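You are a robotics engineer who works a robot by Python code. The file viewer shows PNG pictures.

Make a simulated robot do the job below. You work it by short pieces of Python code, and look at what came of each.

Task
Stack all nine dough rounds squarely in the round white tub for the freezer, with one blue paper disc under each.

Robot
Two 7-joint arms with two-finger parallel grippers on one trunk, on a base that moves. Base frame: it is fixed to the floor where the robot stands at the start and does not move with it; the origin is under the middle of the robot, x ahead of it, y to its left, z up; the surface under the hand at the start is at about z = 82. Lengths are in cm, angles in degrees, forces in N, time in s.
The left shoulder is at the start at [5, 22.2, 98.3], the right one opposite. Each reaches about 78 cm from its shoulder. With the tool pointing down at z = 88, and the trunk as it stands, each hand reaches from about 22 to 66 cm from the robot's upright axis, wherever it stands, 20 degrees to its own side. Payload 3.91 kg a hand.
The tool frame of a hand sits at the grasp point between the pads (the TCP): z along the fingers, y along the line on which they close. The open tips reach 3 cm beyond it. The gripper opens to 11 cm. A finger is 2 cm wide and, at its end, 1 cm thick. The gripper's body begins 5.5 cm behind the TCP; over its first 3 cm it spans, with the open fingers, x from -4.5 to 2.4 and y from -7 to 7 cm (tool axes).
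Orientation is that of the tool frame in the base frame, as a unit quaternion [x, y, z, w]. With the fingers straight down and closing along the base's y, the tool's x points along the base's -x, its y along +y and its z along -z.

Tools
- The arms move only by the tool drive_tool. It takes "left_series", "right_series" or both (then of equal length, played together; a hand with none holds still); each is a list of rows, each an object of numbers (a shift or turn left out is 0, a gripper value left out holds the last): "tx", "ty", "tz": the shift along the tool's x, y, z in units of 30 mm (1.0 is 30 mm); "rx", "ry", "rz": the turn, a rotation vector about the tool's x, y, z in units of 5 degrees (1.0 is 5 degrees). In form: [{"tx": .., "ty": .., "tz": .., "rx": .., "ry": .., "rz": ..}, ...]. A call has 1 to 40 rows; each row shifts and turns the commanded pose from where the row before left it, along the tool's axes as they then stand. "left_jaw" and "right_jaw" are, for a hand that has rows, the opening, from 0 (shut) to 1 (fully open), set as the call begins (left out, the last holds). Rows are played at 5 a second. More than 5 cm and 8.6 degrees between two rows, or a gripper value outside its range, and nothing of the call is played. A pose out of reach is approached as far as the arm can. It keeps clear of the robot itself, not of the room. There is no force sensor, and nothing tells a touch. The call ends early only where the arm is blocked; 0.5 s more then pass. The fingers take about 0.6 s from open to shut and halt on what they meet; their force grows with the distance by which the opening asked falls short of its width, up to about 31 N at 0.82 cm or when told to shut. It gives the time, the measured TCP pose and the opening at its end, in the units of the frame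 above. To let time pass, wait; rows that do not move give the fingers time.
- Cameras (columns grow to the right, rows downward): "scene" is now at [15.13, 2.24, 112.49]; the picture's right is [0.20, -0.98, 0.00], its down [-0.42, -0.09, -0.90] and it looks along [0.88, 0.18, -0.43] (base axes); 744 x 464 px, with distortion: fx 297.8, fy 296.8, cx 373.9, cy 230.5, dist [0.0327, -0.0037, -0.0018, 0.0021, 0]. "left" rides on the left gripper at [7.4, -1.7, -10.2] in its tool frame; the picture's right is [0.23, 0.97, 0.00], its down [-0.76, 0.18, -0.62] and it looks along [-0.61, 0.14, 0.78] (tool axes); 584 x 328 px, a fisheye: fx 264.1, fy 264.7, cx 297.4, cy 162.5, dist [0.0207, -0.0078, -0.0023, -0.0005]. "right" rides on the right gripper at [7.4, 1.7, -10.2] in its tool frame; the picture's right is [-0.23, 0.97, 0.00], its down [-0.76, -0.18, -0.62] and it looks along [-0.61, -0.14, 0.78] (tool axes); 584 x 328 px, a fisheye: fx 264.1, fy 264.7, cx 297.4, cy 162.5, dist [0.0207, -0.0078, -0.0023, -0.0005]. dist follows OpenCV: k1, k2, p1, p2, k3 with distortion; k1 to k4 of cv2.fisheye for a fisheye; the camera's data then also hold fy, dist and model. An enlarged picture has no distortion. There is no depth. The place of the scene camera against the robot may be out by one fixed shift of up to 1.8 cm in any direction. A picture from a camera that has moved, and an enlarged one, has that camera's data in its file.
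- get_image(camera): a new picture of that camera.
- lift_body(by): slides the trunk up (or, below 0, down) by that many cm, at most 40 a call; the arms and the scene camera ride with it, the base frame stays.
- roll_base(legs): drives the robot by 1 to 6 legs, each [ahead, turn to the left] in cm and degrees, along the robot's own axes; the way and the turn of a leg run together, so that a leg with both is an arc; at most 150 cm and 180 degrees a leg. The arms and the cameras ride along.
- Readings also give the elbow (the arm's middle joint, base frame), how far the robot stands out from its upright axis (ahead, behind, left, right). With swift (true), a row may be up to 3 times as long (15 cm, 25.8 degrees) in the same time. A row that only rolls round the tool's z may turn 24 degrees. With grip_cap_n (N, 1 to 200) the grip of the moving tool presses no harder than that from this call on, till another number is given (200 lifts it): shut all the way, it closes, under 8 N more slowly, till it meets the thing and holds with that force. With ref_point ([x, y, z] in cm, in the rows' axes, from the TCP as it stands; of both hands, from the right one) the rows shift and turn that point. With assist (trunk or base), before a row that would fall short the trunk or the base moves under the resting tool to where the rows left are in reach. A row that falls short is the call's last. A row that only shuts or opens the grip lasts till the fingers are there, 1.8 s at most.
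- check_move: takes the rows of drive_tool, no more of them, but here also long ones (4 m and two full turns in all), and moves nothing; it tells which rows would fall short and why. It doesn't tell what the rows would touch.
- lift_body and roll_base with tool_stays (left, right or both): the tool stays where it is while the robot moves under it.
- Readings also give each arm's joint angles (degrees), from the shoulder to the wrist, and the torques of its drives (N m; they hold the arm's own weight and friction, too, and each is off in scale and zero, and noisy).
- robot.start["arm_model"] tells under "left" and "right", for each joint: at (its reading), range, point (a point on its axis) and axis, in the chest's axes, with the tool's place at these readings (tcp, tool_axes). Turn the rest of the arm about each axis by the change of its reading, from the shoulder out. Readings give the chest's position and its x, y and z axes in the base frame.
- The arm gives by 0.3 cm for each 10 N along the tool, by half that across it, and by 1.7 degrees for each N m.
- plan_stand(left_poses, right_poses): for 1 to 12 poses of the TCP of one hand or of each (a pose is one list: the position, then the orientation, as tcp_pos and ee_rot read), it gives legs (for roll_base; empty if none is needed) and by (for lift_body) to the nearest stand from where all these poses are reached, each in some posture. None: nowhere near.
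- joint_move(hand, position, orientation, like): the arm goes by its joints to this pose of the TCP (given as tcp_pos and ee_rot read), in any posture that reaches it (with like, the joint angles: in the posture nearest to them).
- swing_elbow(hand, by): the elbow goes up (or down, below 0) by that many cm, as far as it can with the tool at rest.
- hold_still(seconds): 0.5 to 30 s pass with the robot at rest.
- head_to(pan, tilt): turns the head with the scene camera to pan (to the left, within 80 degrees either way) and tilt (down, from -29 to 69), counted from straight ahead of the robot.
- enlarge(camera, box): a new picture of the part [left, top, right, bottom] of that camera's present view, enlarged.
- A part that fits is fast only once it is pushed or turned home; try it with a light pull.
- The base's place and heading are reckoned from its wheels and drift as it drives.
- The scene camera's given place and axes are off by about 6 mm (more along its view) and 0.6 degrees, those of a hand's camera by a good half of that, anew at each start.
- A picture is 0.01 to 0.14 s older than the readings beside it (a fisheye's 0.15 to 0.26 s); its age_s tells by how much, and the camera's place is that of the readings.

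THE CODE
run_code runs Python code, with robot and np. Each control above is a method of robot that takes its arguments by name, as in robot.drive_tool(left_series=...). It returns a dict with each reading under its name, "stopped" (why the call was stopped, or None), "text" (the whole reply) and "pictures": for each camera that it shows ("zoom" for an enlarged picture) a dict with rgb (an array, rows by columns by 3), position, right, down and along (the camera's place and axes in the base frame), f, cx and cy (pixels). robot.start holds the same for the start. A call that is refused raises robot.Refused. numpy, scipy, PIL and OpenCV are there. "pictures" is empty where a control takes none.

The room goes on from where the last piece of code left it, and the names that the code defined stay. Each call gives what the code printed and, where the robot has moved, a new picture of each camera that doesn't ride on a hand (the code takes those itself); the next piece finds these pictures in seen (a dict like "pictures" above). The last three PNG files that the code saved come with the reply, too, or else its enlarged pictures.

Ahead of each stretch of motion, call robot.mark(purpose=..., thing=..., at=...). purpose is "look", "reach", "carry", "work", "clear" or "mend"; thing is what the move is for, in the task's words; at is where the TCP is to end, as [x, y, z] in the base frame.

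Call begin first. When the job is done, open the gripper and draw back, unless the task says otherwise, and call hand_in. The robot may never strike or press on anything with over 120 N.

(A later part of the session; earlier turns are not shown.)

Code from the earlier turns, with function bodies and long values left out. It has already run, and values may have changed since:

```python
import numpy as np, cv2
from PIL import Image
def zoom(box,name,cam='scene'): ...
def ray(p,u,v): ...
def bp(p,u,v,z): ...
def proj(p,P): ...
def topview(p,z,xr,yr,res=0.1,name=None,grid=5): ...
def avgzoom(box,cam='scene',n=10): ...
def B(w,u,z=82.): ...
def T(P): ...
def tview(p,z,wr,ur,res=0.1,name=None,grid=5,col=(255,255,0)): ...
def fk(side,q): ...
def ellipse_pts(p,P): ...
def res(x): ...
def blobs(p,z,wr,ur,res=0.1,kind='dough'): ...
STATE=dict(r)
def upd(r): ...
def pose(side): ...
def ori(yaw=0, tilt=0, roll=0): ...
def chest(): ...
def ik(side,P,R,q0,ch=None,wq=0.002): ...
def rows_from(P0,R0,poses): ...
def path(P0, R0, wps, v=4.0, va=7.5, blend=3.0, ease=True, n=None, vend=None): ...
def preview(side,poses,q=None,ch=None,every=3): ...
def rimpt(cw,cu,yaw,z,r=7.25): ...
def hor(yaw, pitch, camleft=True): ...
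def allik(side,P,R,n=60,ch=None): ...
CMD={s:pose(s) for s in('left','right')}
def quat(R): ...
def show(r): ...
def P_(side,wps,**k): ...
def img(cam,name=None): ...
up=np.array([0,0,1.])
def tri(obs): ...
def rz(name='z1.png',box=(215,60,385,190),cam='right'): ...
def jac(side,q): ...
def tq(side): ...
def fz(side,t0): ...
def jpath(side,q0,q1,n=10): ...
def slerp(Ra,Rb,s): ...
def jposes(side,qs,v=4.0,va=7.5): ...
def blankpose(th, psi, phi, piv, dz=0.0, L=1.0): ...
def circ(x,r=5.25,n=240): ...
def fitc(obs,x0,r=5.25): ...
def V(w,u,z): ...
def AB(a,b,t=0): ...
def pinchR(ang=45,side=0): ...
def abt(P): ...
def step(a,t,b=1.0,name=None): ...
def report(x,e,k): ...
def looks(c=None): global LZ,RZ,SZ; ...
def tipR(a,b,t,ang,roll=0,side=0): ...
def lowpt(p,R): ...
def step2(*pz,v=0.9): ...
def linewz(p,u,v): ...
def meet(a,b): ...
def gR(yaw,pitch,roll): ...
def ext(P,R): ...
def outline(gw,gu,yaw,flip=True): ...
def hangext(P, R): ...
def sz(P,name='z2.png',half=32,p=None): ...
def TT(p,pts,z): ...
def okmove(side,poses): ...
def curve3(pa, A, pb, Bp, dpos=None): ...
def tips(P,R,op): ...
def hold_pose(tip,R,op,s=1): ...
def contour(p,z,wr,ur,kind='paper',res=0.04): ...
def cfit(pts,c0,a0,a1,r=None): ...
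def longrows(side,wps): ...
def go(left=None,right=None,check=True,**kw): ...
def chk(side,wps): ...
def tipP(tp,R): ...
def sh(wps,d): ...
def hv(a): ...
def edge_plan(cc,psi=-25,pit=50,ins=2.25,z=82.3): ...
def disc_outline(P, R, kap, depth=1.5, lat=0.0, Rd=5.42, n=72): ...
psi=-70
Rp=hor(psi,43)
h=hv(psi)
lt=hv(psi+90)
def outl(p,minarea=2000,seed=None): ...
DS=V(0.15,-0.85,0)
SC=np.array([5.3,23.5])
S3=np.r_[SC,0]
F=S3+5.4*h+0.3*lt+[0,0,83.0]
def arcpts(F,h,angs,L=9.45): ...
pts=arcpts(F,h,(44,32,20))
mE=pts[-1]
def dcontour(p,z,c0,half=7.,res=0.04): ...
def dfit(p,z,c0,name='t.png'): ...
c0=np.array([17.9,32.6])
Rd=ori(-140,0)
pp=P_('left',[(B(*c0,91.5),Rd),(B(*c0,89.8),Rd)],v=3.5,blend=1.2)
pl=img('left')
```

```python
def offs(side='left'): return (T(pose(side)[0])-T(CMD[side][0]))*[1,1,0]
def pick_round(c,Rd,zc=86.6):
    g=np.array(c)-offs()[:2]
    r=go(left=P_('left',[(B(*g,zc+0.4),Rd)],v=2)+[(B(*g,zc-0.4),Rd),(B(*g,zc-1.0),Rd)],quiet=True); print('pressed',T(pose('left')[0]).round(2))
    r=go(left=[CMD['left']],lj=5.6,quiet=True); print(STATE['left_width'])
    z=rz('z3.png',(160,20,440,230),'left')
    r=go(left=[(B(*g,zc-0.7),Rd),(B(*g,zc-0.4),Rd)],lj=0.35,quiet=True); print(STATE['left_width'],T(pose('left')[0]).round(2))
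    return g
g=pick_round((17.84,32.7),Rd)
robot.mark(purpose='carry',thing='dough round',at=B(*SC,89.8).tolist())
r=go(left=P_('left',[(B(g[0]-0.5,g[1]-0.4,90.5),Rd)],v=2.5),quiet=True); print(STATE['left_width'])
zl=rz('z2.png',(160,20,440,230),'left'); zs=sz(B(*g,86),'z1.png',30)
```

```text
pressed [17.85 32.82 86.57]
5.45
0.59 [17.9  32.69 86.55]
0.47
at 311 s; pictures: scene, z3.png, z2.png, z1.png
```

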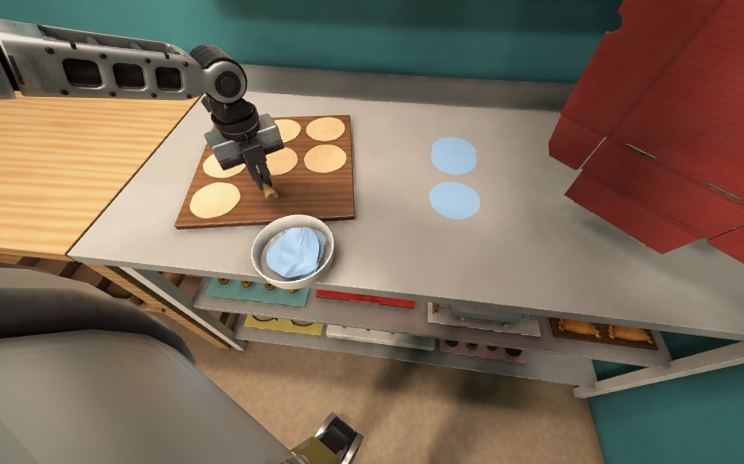

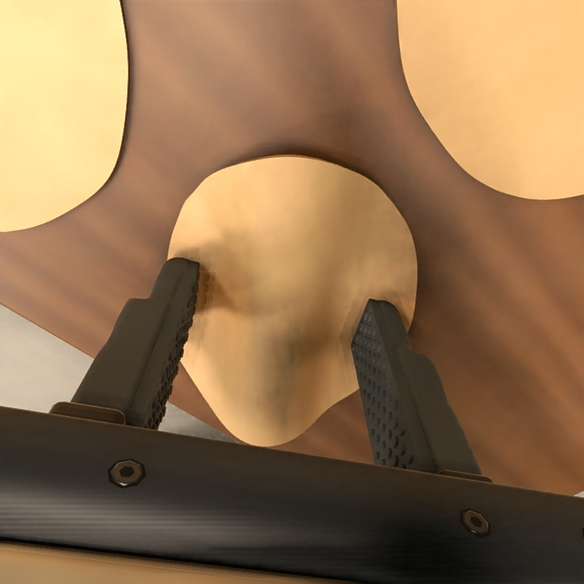

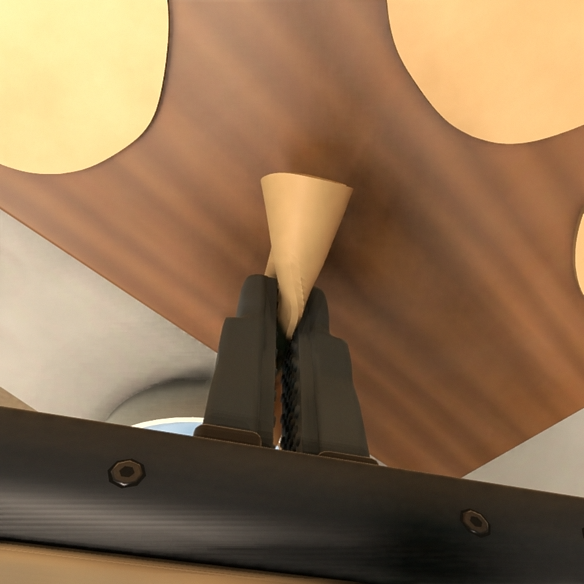

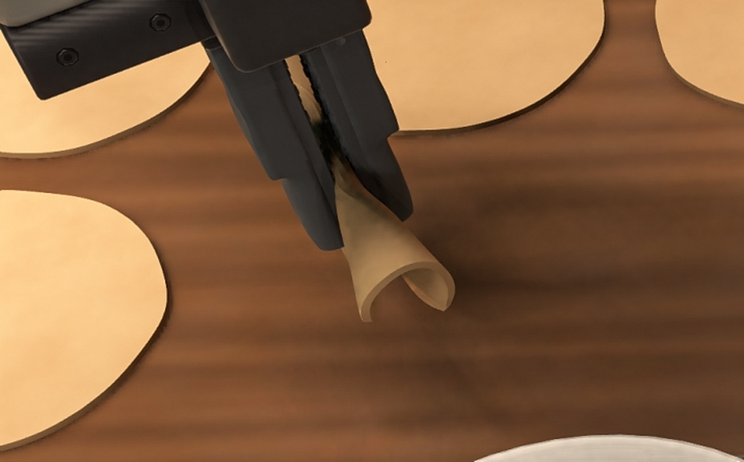

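```python
def drop_round(SC,Rd,z,via=None):
    g=np.array(SC)-offs()[:2]; P0=T(CMD['left'][0])
    pp=P_('left',[(B(*(P0[:2]*0.7+g*0.3),max(z+1.3,91.6)),Rd),(B(*g,max(z+1.0,91.2)),Rd),(B(*g,z),Rd)],v=3.5,blend=1.5)
    r=go(left=pp,quiet=True); print(T(pose('left')[0]).round(2),STATE['left_width'])
drop_round(SC,Rd,89.9)
e=T(pose('left')[0])[:2]-SC; print(e)
zl=rz('z3.png',(160,0,440,210),'left')
robot.mark(purpose='clear',thing='dough round',at=B(*SC,89.9).tolist())
if np.linalg.norm(e)<0.3:
    r=go(left=[CMD['left']]*2,lj=5,quiet=True)
pl=img('left'); print(dfit(pl,83.2,SC)); zs=sz(B(5,23,85),'z1.png',40)
```

```text
[ 5.12 23.44 89.85] 0.47
[-0.17733824 -0.0597999 ]
(array([ 4.06, 24.17]), np.float64(0.3))
at 314 s; pictures: scene, z3.png, t.png, z1.png
```

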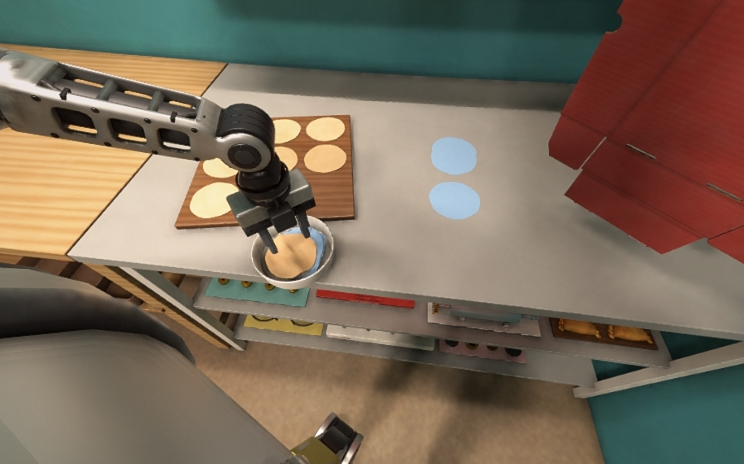

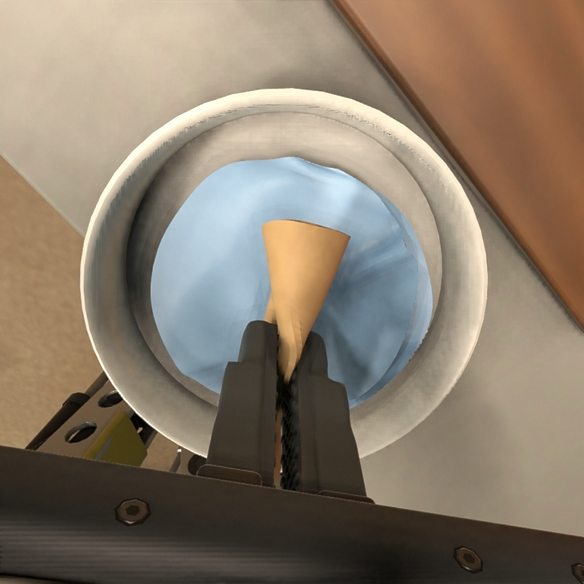

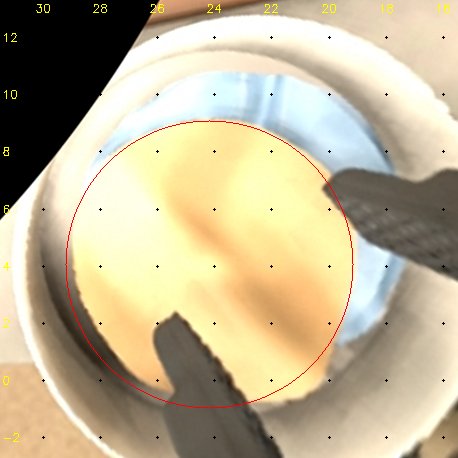

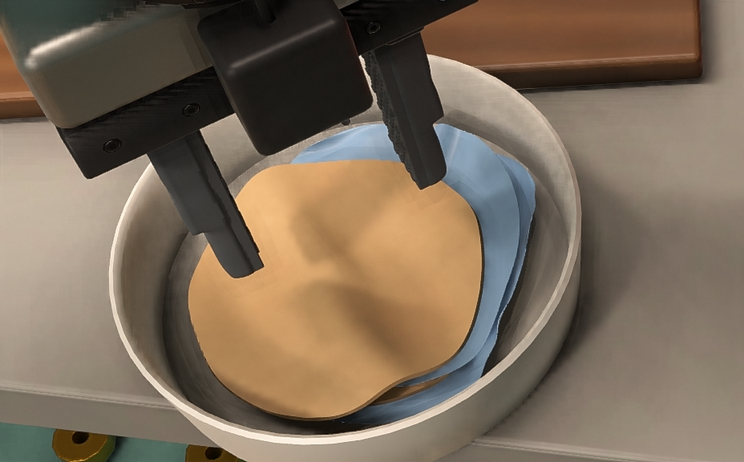

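```python
def edge_pose(pt,R,op,s=1,yo=0.7): return (B(*pt)-R@np.array([0,s*(op/2+yo),3]),R)
Re=ori(-117,0,-18); d=hv(-27)
pt=np.array([5.3,23.6,0])+4.65*d
print(tips(*edge_pose(pt+[0,0,82.8],Re,2.0),2.0))
robot.mark(purpose='mend',thing='dough round',at=edge_pose(pt+[0,0,82.7],Re,2.0)[0].tolist())
pp=P_('left',[edge_pose(pt+[0,0,85.6],Re,2.0),edge_pose(pt+[0,0,83.3],Re,2.0)],v=1.8,blend=0.7)
r=go(left=pp,lj=2.0); t0=tq('left'); o0=T(pose('left')[0])-T(CMD['left'][0])
for z_ in(82.95,82.7):
    r=go(left=[edge_pose(pt-o0*[1,1,0]+[0,0,z_],Re,2.0)],quiet=True); print(z_,(T(pose('left')[0])-T(CMD['left'][0])).round(2),fz('left',t0))
pl=img('left'); zl=rz('z2.png',(160,20,440,230),'left'); zs=sz(B(6,22,84),'z1.png',34)
```

```text
[array([ 9.27, 21.58, 82.86]), array([ 6.73, 22.87, 83.79])]
left wuz [ 8.96 21.88 86.76] off [0.14 0.08 0.08] rot [-0.1 -0.  -0.5] w 2.03 q [72.0, 66.0, -102.0, 103.0, 87.0, -79.0, -54.0] elb [  2.  42. 117.]
right wuz [ -3.64 -28.78 141.33] off [ 0.04 -0.27 -0.14] rot [ 0.1  0.1 -0. ] w 0.22 q [-37.0, 147.0, 88.0, 88.0, -81.0, 107.0, 158.0] elb [-32. -36. 143.]
t 316.0 stopped None
82.95 [0.05 0.09 0.01] [-0.1  0.8  2.9]
82.7 [0.14 0.04 0.09] [-0.5 -0.2  4.9]
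at 317 s; pictures: scene, z2.png, z1.png
```

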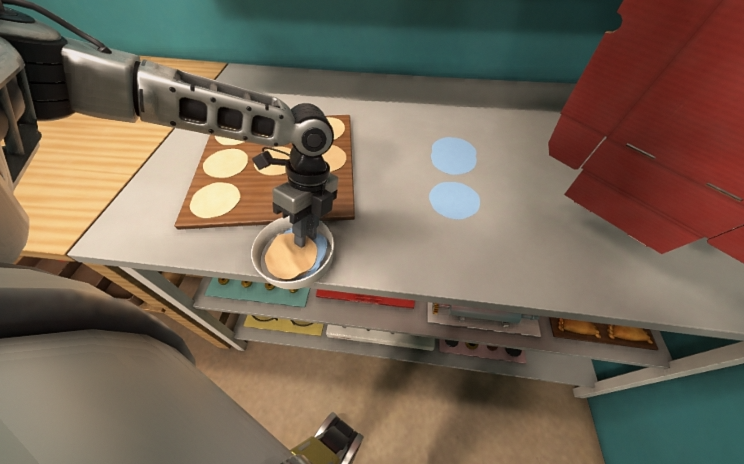

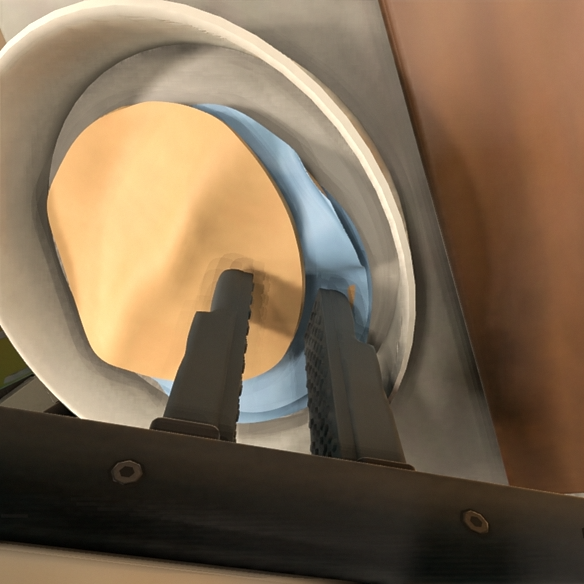

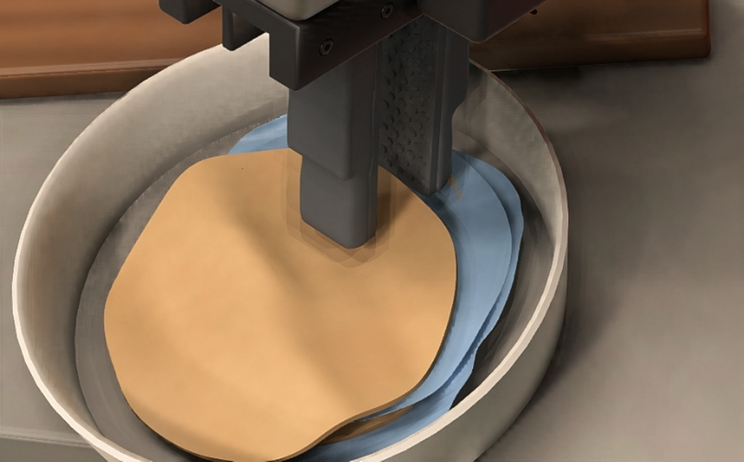

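```python
p0=pt-o0*[1,1,0]+[0,0,82.7]
a=tview(pl,82.9,(-4,16),(12,32),0.035,None,2)
r=go(left=[edge_pose(p0-d*k,Re,2.0) for k in(0.3,0.7,1.15)],quiet=True); print((T(pose('left')[0])-T(CMD['left'][0])).round(2),fz('left',t0))
pl=img('left'); zl=rz('z2.png',(160,20,440,230),'left'); zs=sz(B(6,22,84),'z1.png',34)
b=tview(pl,82.9,(-4,16),(12,32),0.035,None,2); Image.fromarray(np.hstack([a,b])).save('t.png')
```

```text
[0.04 0.13 0.16] [1.3 0.3 2.9]
at 318 s; pictures: scene, z2.png, z1.png, t.png
```

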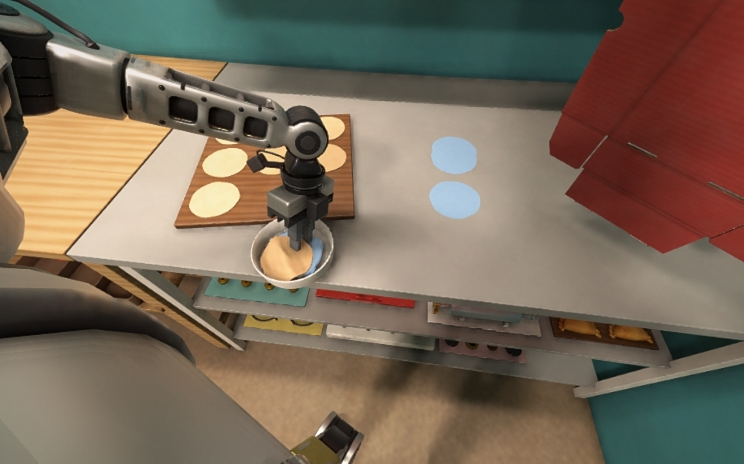

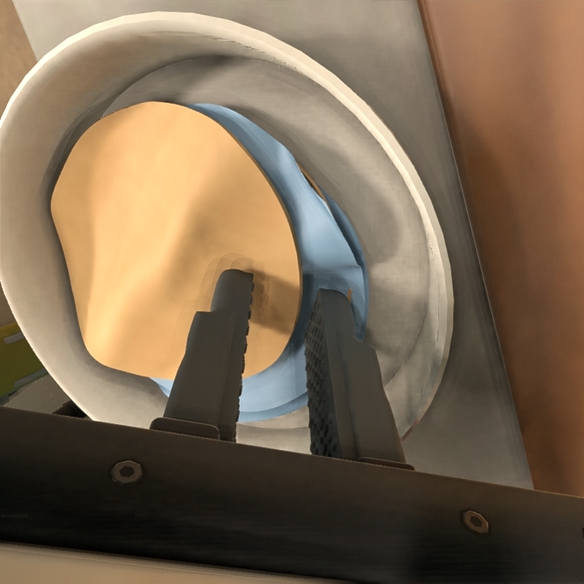

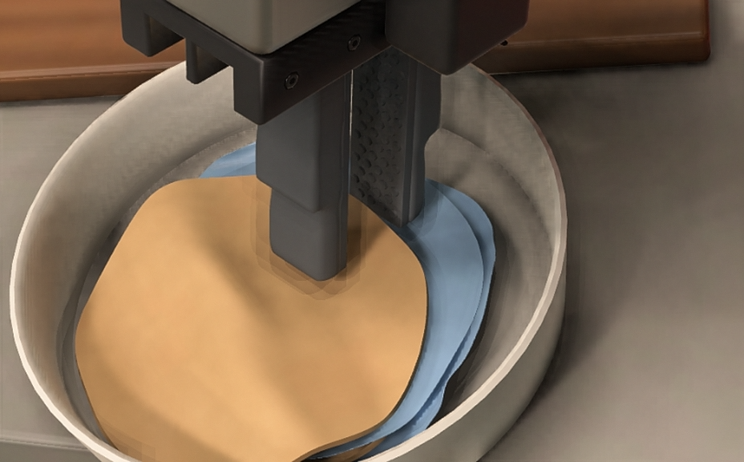

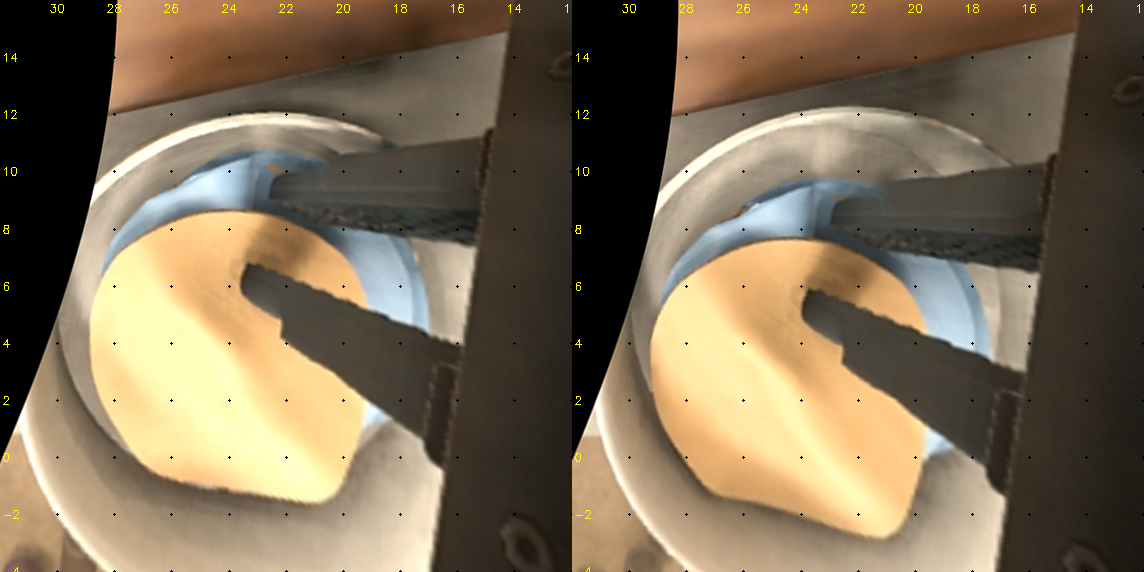

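```python
r=go(left=[edge_pose(p0-d*k,Re,2.0) for k in(0.7,0.3,-0.1)],quiet=True)
pl=img('left'); a=tview(pl,82.9,(-4,16),(12,32),0.035,None,2)
Rf=ori(-117,0,-4.3); pf=p0+d*0.42; pf[2]=82.7
pp=[edge_pose(p0+d*0.1+[0,0,0.7],Re,2.0),edge_pose(pf+[0,0,1.0],ori(-117,0,-11),2.6,yo=0.5),edge_pose(pf+[0,0,0.9],Rf,2.6,yo=0.5)]
r=go(left=pp[:1],quiet=True); r=go(left=pp[1:],lj=2.6,quiet=True); t0=tq('left'); print((T(pose('left')[0])-T(CMD['left'][0])).round(2))
for z_ in(82.9,82.5):
    pf[2]=z_; r=go(left=[edge_pose(pf,Rf,2.6,yo=0.5)],quiet=True); print(z_,(T(pose('left')[0])-T(CMD['left'][0])).round(2),fz('left',t0),tips(*pose('left'),2.6))
pl=img('left'); zl=rz('z2.png',(160,20,440,230),'left'); zs=sz(B(6,22,84),'z1.png',34)
b=tview(pl,82.9,(-4,16),(12,32),0.035,None,2); Image.fromarray(np.hstack([a,b])).save('t.png')
```

```text
[ 0.02  0.19 -0.04]
82.9 [0.12 0.09 0.14] [ 0.6  0.1 -0.9] [array([ 9.79, 21.33, 83.04]), array([ 6.58, 22.93, 83.32])]
82.5 [-0.02  0.05  0.19] [ 0.7 -0.6 -0.2] [array([ 9.65, 21.3 , 82.68]), array([ 6.44, 22.9 , 82.98])]
at 322 s; pictures: scene, z2.png, z1.png, t.png
```

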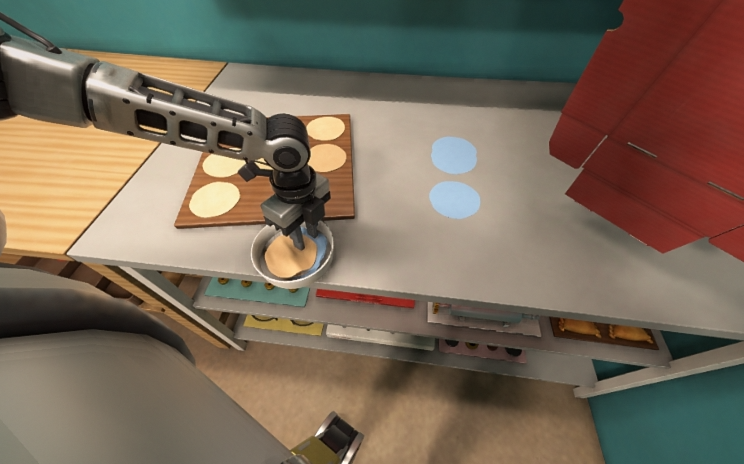

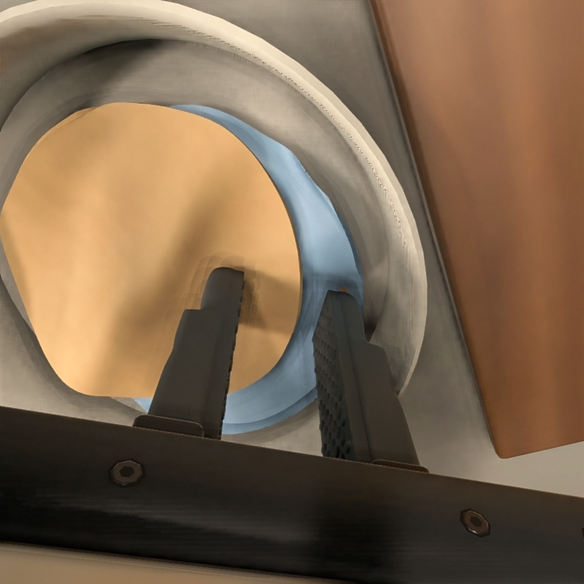

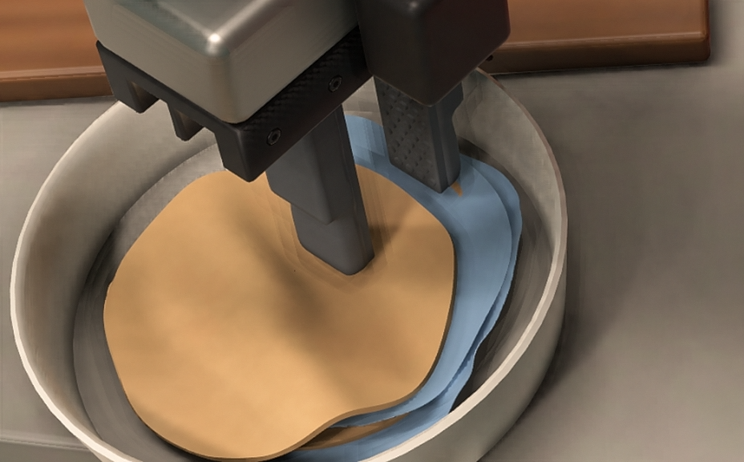

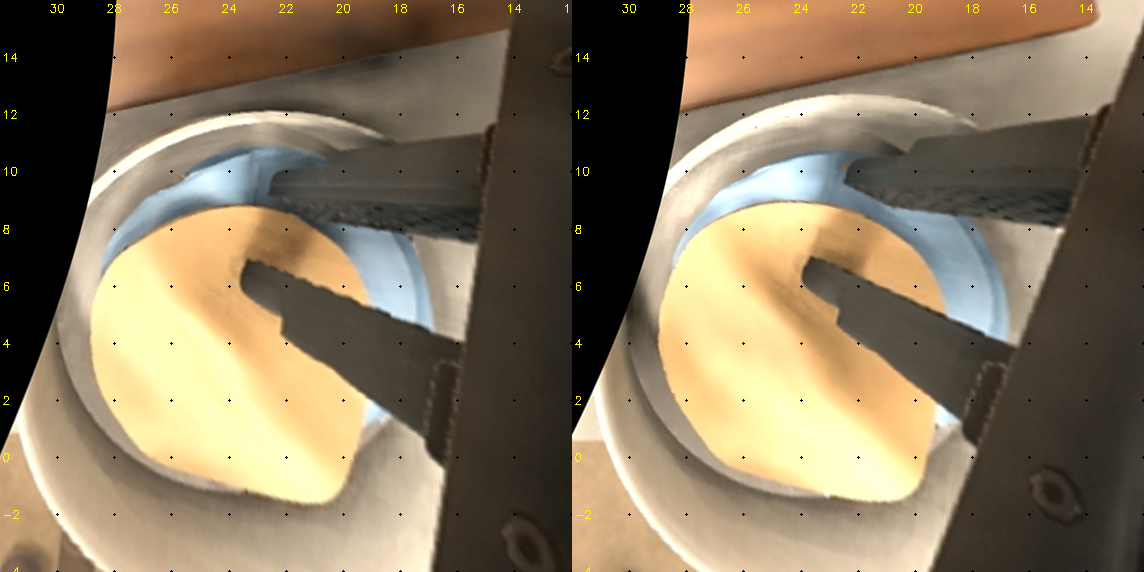

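```python
pf[2]=82.32
r=go(left=[edge_pose(pf,Rf,2.6,yo=0.5)],quiet=True); print((T(pose('left')[0])-T(CMD['left'][0])).round(2),fz('left',t0),tips(*pose('left'),2.6))
r=go(left=[edge_pose(pf,ori(-117,0,-4.8),1.8,yo=0.5)],lj=1.8,quiet=True); print(STATE['left_width'],(T(pose('left')[0])-T(CMD['left'][0])).round(2),fz('left',t0),tips(*pose('left'),1.8))
pl=img('left'); zl=rz('z2.png',(160,20,440,230),'left'); zs=sz(B(6,22,84),'z1.png',34)
a=tview(pl,82.9,(-4,16),(12,32),0.035,None,2); Image.fromarray(np.hstack([b,a])).save('t.png')
```

```text
[-0.02  0.05  0.34] [-0.4  0.9  5.5] [array([ 9.65, 21.3 , 82.66]), array([ 6.45, 22.91, 82.94])]
1.8 [-0.12 -0.    0.42] [-2.5  2.9  7.6] [array([ 9.56, 21.22, 82.74]), array([ 7.07, 22.47, 82.98])]
at 323 s; pictures: scene, z2.png, z1.png, t.png
```

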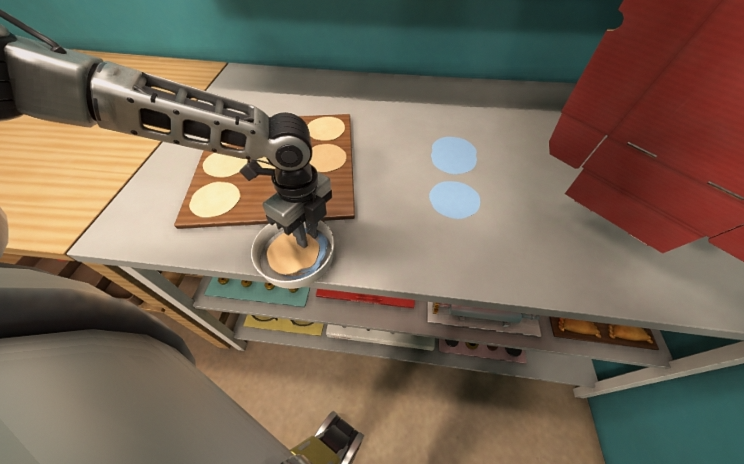

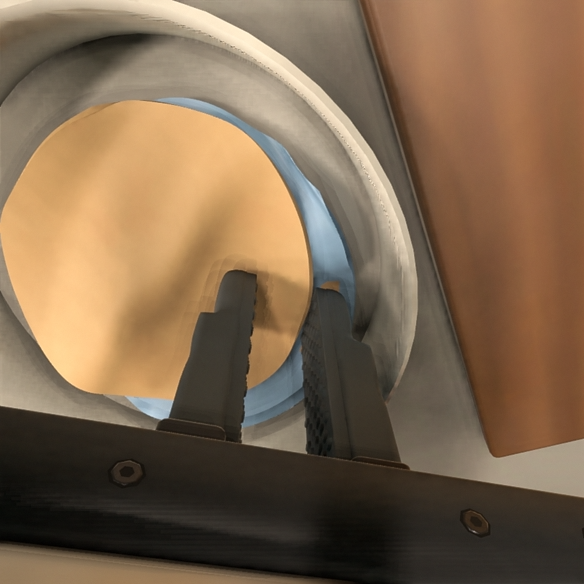

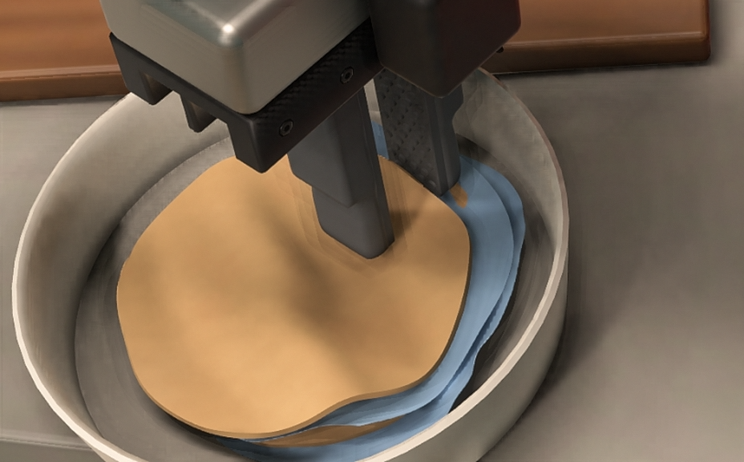

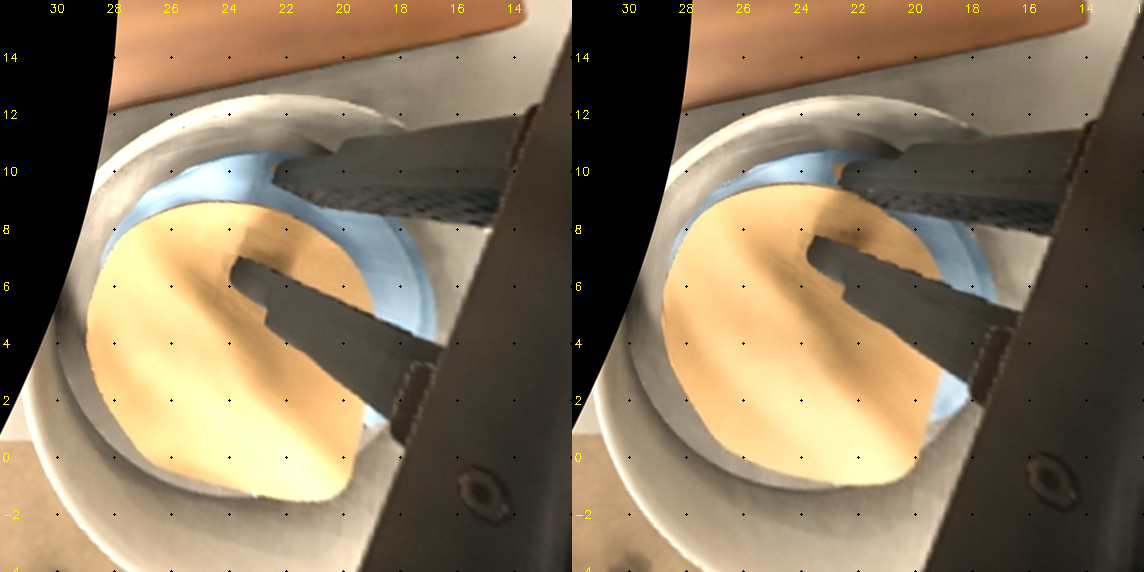

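```python
robot.mark(purpose='work',thing='dough round',at=B(3.7,23.4,86).tolist())
Rq=ori(-120,0,0); P0=T(CMD['left'][0])
pp=[(B(P0[0],P0[1],86.6),Rf)]+path(B(P0[0],P0[1],86.6),Rf,[(B(6.2,22.9,87.6),Rq),(B(3.7,23.4,87.4),Rq),(B(3.6,23.4,85.85),Rq)],v=1.6,blend=0.7)
r=go(left=pp,quiet=True); print(T(pose('left')[0]).round(2),fz('left',t0))
robot.mark(purpose='reach',thing='blue paper disc',at=B(19,-5,85).tolist())
r=go(left=P_('left',[(B(3.7,23.4,87.5),Rq),(B(5.5,22,91.5),Rq)],v=2.5,blend=0.8),quiet=True)
pl=img('left'); print(dfit(pl,83.0,SC)); zs=sz(B(5,23,85),'z1.png',36)
```

```text
[ 3.68 23.4  86.05] [ 3.4 -0.6  4.5]
(array([ 3.28, 23.98]), np.float64(0.27))
at 326 s; pictures: scene, t.png, z1.png
```

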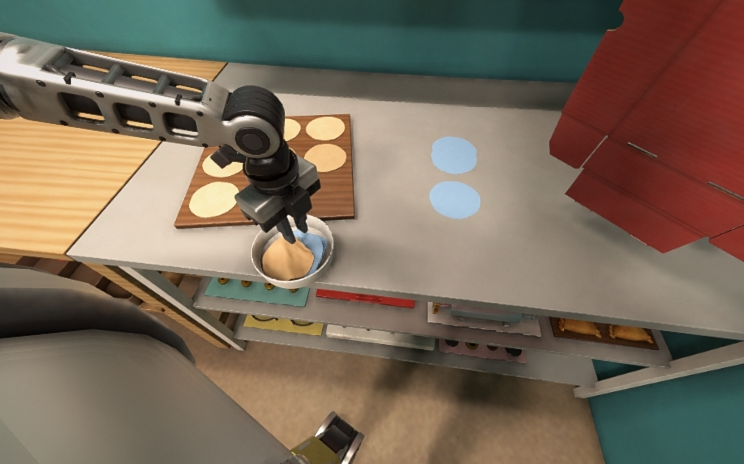

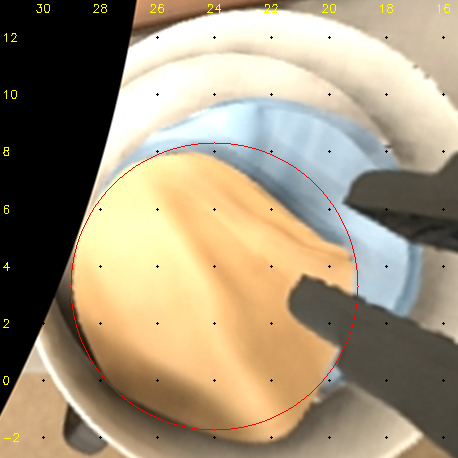

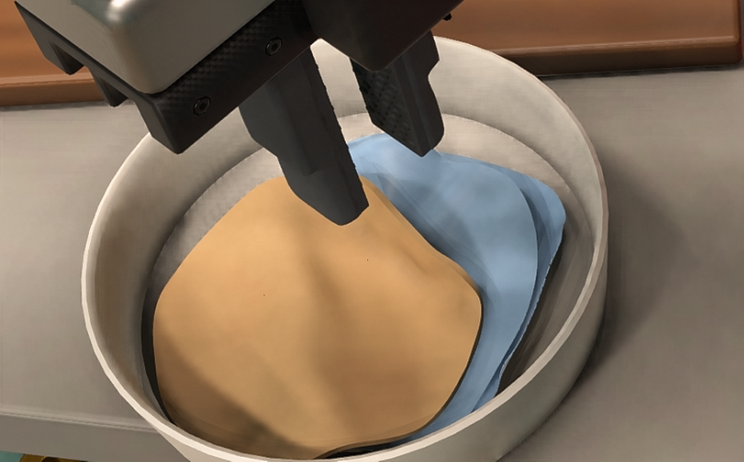

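```python
zl=rz('z2.png',(190,20,370,170),'left'); zs=sz(B(5.5,22.5,84),'z1.png',22)
a=tview(zl,83.3,(-3,13),(15,31),0.028,None,2); zs2=sz(B(5,23,84),None,36); zs2['position']=np.array(zs2['position'])+DS; b=tview(zs2,83.3,(-3,13),(15,31),0.028,None,2); Image.fromarray(np.hstack([a,b])).save('t.png')
print(T(np.array(zl['position'])).round(1),T(np.array(zs['position'])).round(1))
```

```text
[  7.6  29.2 101.9] [-23.    5.4 131. ]
at 326 s; pictures: z2.png, z1.png, t.png
```

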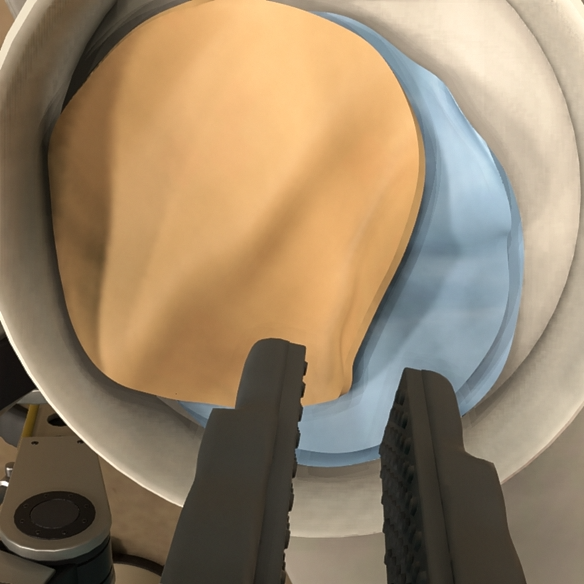

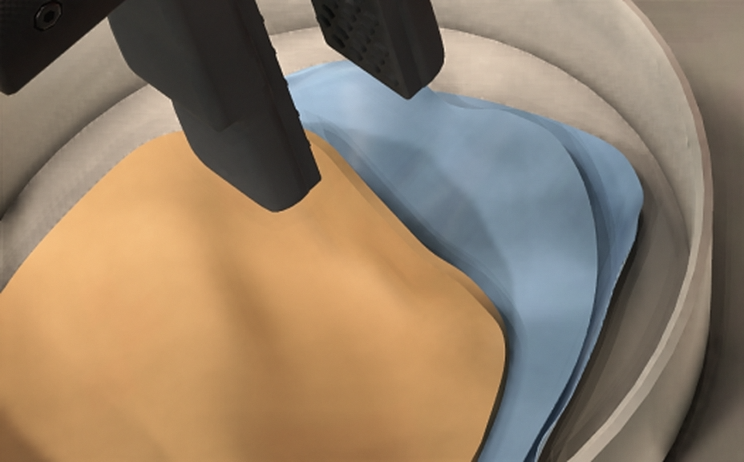

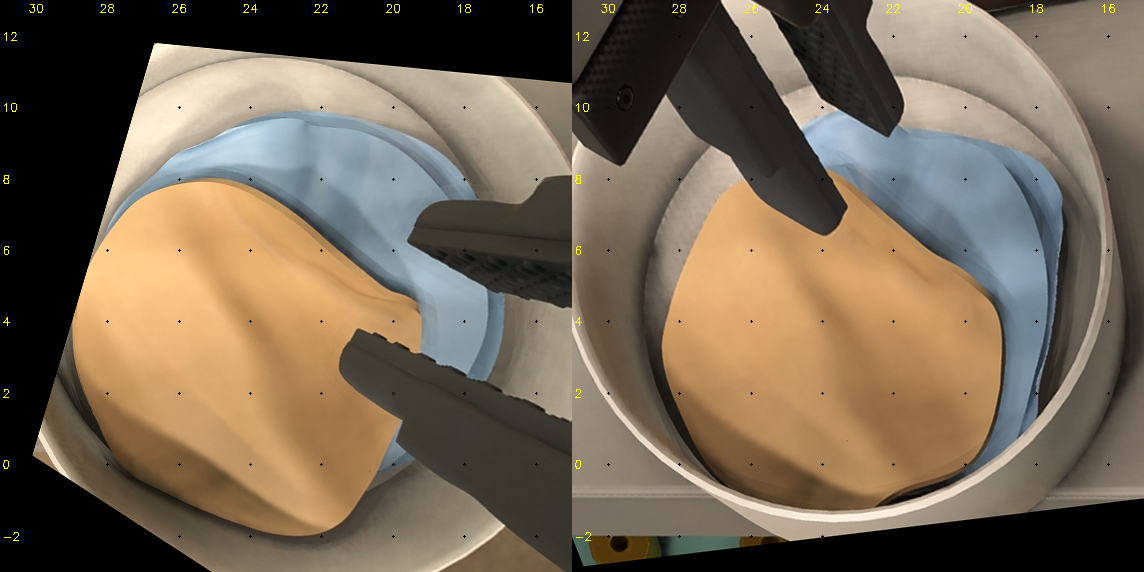

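```python
d=hv(-27); pf=np.array([4.45,23.5,0])+5.15*d; op=3.0; Rf=ori(-117,0,-4.0)
robot.mark(purpose='mend',thing='dough round',at=edge_pose(pf+[0,0,82.5],Rf,op,yo=0.5)[0].tolist())
pp=P_('left',[edge_pose(pf+[0,0,87],Rf,op,yo=0.5),edge_pose(pf+[0,0,83.3],Rf,op,yo=0.5)],v=1.8,blend=0.6)
r=go(left=pp,lj=op,quiet=True); t0=tq('left'); o0=offs(); pf=pf-o0
r=go(left=[edge_pose(pf+[0,0,82.8],Rf,op,yo=0.5),edge_pose(pf+[0,0,82.35],Rf,op,yo=0.5)],quiet=True); print((T(pose('left')[0])-T(CMD['left'][0])).round(2),fz('left',t0),tips(*pose('left'),op))
pl=img('left'); b=tview(pl,82.9,(-4,16),(12,32),0.035,None,2); zl=rz('z3.png',(160,20,440,230),'left')
op=2.1
r=go(left=[edge_pose(pf+[0,0,82.35],ori(-117,0,-5),op,yo=0.5)],lj=op,quiet=True); print(STATE['left_width'],(T(pose('left')[0])-T(CMD['left'][0])).round(2),fz('left',t0),tips(*pose('left'),op))
pl=img('left'); zl=rz('z2.png',(160,20,440,230),'left')
a=tview(pl,82.9,(-4,16),(12,32),0.035,None,2); Image.fromarray(np.hstack([b,a])).save('t.png')
```

```text
[0.08 0.01 0.36] [-0.1 -0.3  4.6] [array([ 9.12, 21.18, 82.71]), array([ 5.56, 22.99, 82.98])]
2.07 [0.04 0.18 0.31] [-2.7  0.   6.3] [array([ 9.08, 21.34, 82.66]), array([ 6.32, 22.74, 82.92])]
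at 329 s; pictures: scene, z3.png, z2.png, t.png
```

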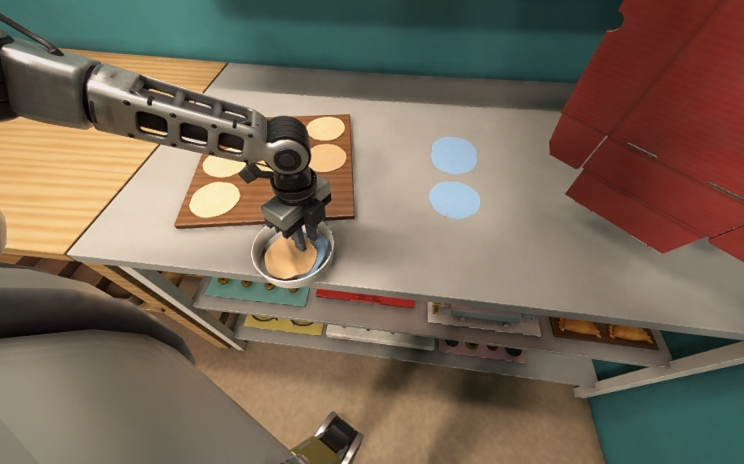

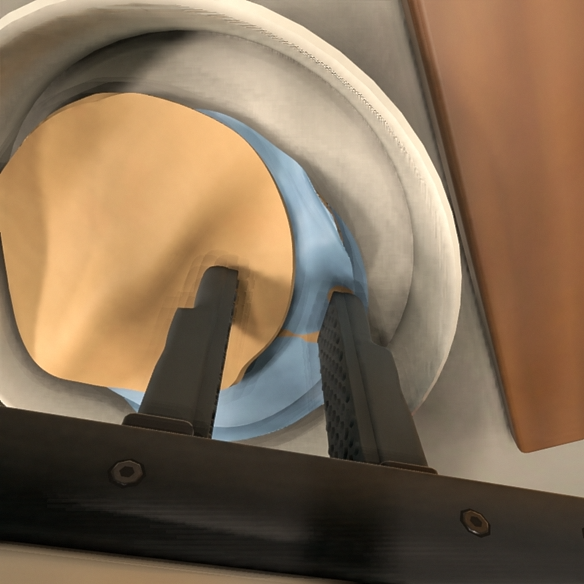

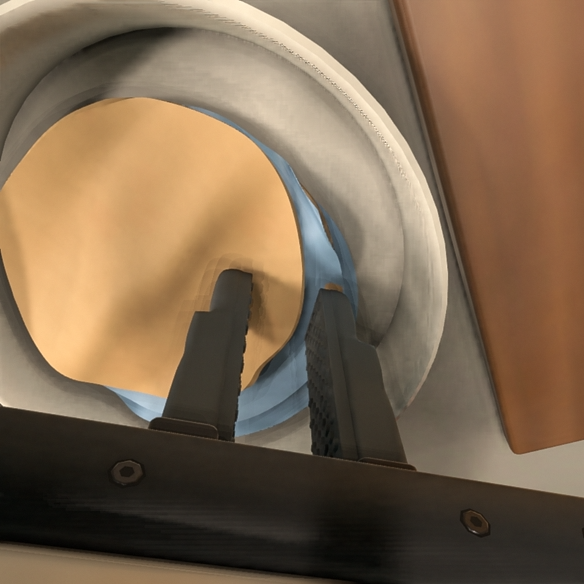

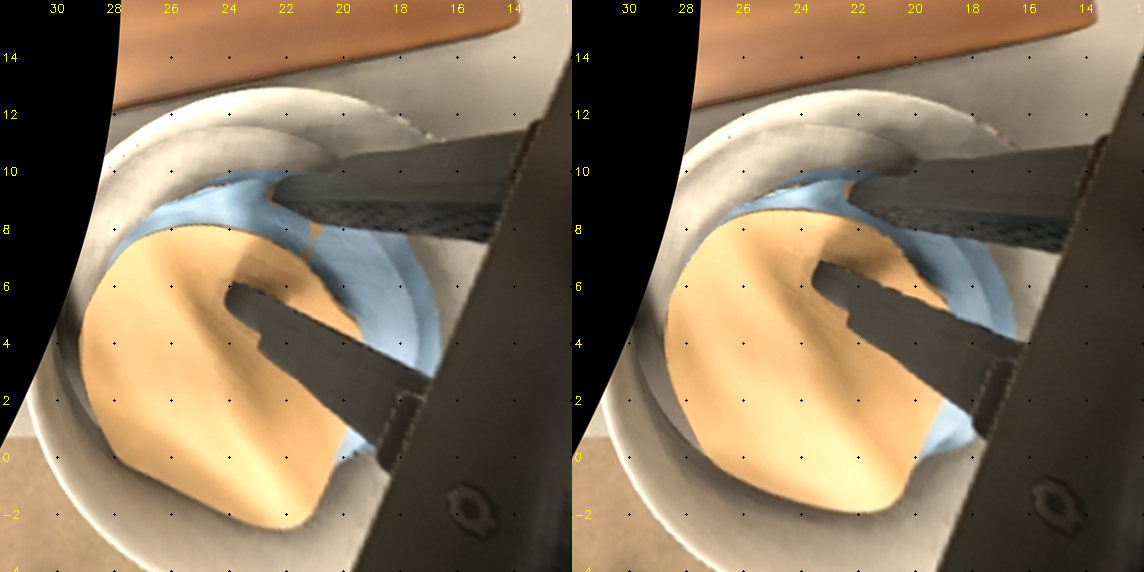

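```python
op=1.55; Rf=ori(-117,0,-6)
r=go(left=[edge_pose(pf+[0,0,82.35],Rf,op,yo=0.5)],lj=op,quiet=True); print(STATE['left_width'],tips(*pose('left'),op))
mv=np.array([1.15,-0.4,0])
r=go(left=[edge_pose(pf+mv*k+[0,0,82.48],Rf,op,yo=0.5) for k in(0.1,0.5,1.0)],quiet=True); print(tips(*pose('left'),op),fz('left',t0))
pl=img('left'); b=tview(pl,82.9,(-4,16),(12,32),0.035,None,2)
P0=CMD['left'][0]
r=go(left=P_('left',[(P0+up*3.3,Rf),(B(6,23,90.5),ori(-120,0))],v=2,blend=0.6),quiet=True)
pl=img('left'); a=tview(pl,83.1,(-4,16),(12,32),0.035,None,2); Image.fromarray(np.hstack([b,a])).save('t.png'); print(dfit(pl,83.1,SC,None)); zs=sz(B(5,23,85),'z1.png',36); zl=rz('z2.png',(170,10,400,200),'left')
```

```text
1.57 [array([ 9.04, 21.21, 82.6 ]), array([ 6.78, 22.36, 82.87])]
[array([10.19, 20.85, 82.7 ]), array([ 7.93, 22.  , 82.97])] [-2.9  0.3  4.2]
(array([ 5.04, 23.42]), np.float64(0.32))
at 332 s; pictures: scene, t.png, z1.png, z2.png
```

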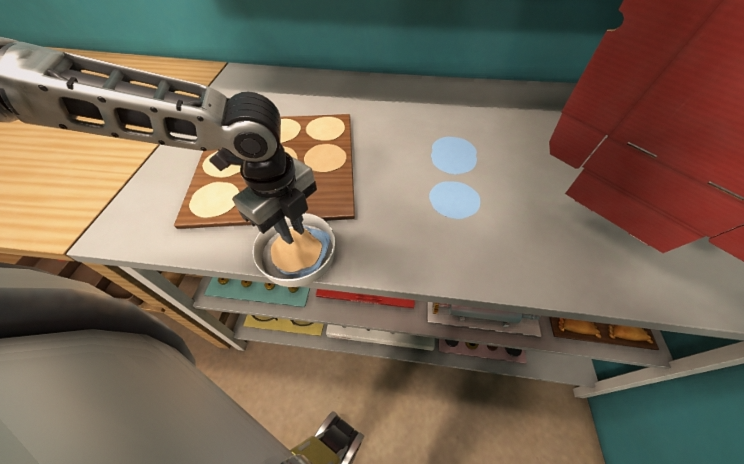

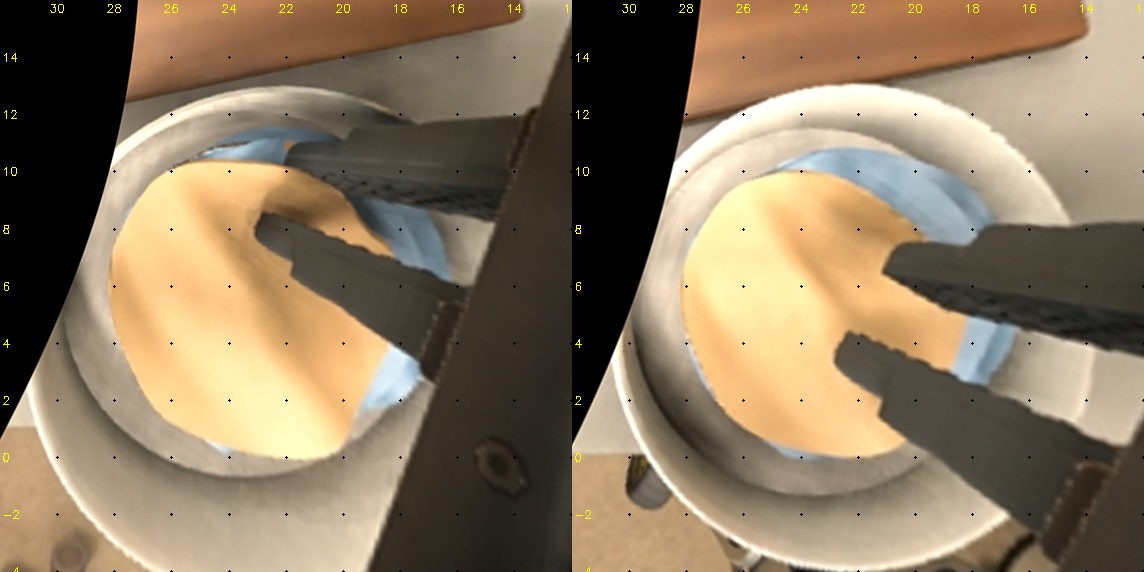

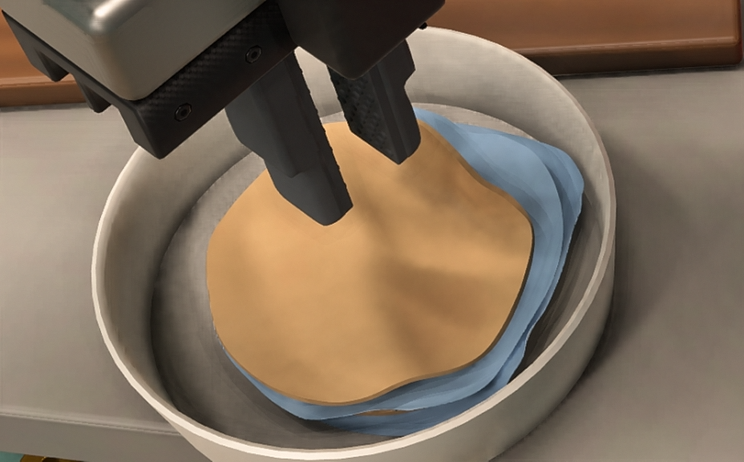

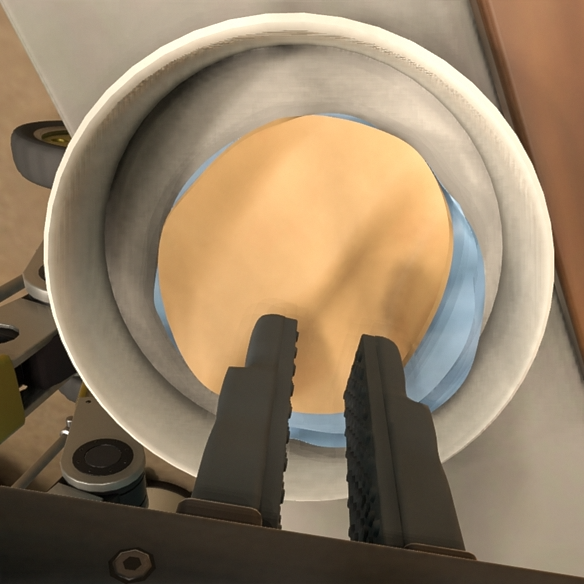

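```python
ps=img('scene'); print(blobs(ps,82.2,(10,50),(-20,5),kind='paper'))
def lowtip(pt,R,op): # lower finger's rounded outer tip edge rests on pt
    return (B(*pt)+up*0.4-R@np.array([0,-(op/2+0.6),2.6]),R)
Rs=hor(-30,50); c3=np.array([23.4,-7.0]); cp=np.r_[c3-[1.4,0],82.15]
robot.mark(purpose='reach',thing='blue paper disc',at=lowtip(cp,Rs,3.6)[0].tolist())
pp=P_('left',[(B(11,12,92.5),hor(-30,75)),lowtip(cp+[-1,1,4.5],Rs,3.6),lowtip(cp+[0,0,2],Rs,3.6)],v=4.2,blend=1.8)
print([ (T(P+3*Rr_[:,2])).round(1).tolist() for P,Rr_ in pp])
r=go(left=pp,lj=3.6)
pl=img('left','l.png'); zl=rz('z2.png',(150,10,450,230),'left')
tview(zl,82.2,(14,32),(-16,2),0.035,'t.png',2)
K=contour(zl,82.2,(15,30),(-15,1)); print(cfit(K,c3,0,360,5.42))
```

```text
[(np.float64(37.84), np.float64(-7.0), np.float64(12.55)), (np.float64(22.9), np.float64(-6.74), np.float64(10.83))]
[[6.5, 21.9, 87.7], [8.1, 18.8, 88.3], [9.9, 15.2, 88.9], [11.7, 11.7, 89.5], [13.7, 8.2, 89.3], [15.8, 4.7, 89.1], [17.8, 1.3, 88.8], [19.9, -2.1, 88.6], [21.9, -5.6, 88.4], [23.4, -7.6, 86.8], [23.8, -8.0, 85.8]]
left wuz [22.53 -7.11 88.09] off [ 0.38 -0.03  0.01] rot [ 0.1  0.2 -0.3] w 3.57 q [70.0, 31.0, -98.0, 85.0, 32.0, -53.0, -16.0] elb [  7.  26. 113.]
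right wuz [ -3.67 -28.56 141.25] off [ 0.01 -0.04 -0.22] rot [-0.   0.   0.1] w 0.22 q [-37.0, 147.0, 88.0, 88.0, -81.0, 107.0, 158.0] elb [-32. -36. 143.]
t 335.0 stopped None
(array([23.69, -6.58]), 5.42, np.float64(0.1))
at 335 s; pictures: scene, l.png, z2.png, t.png
```

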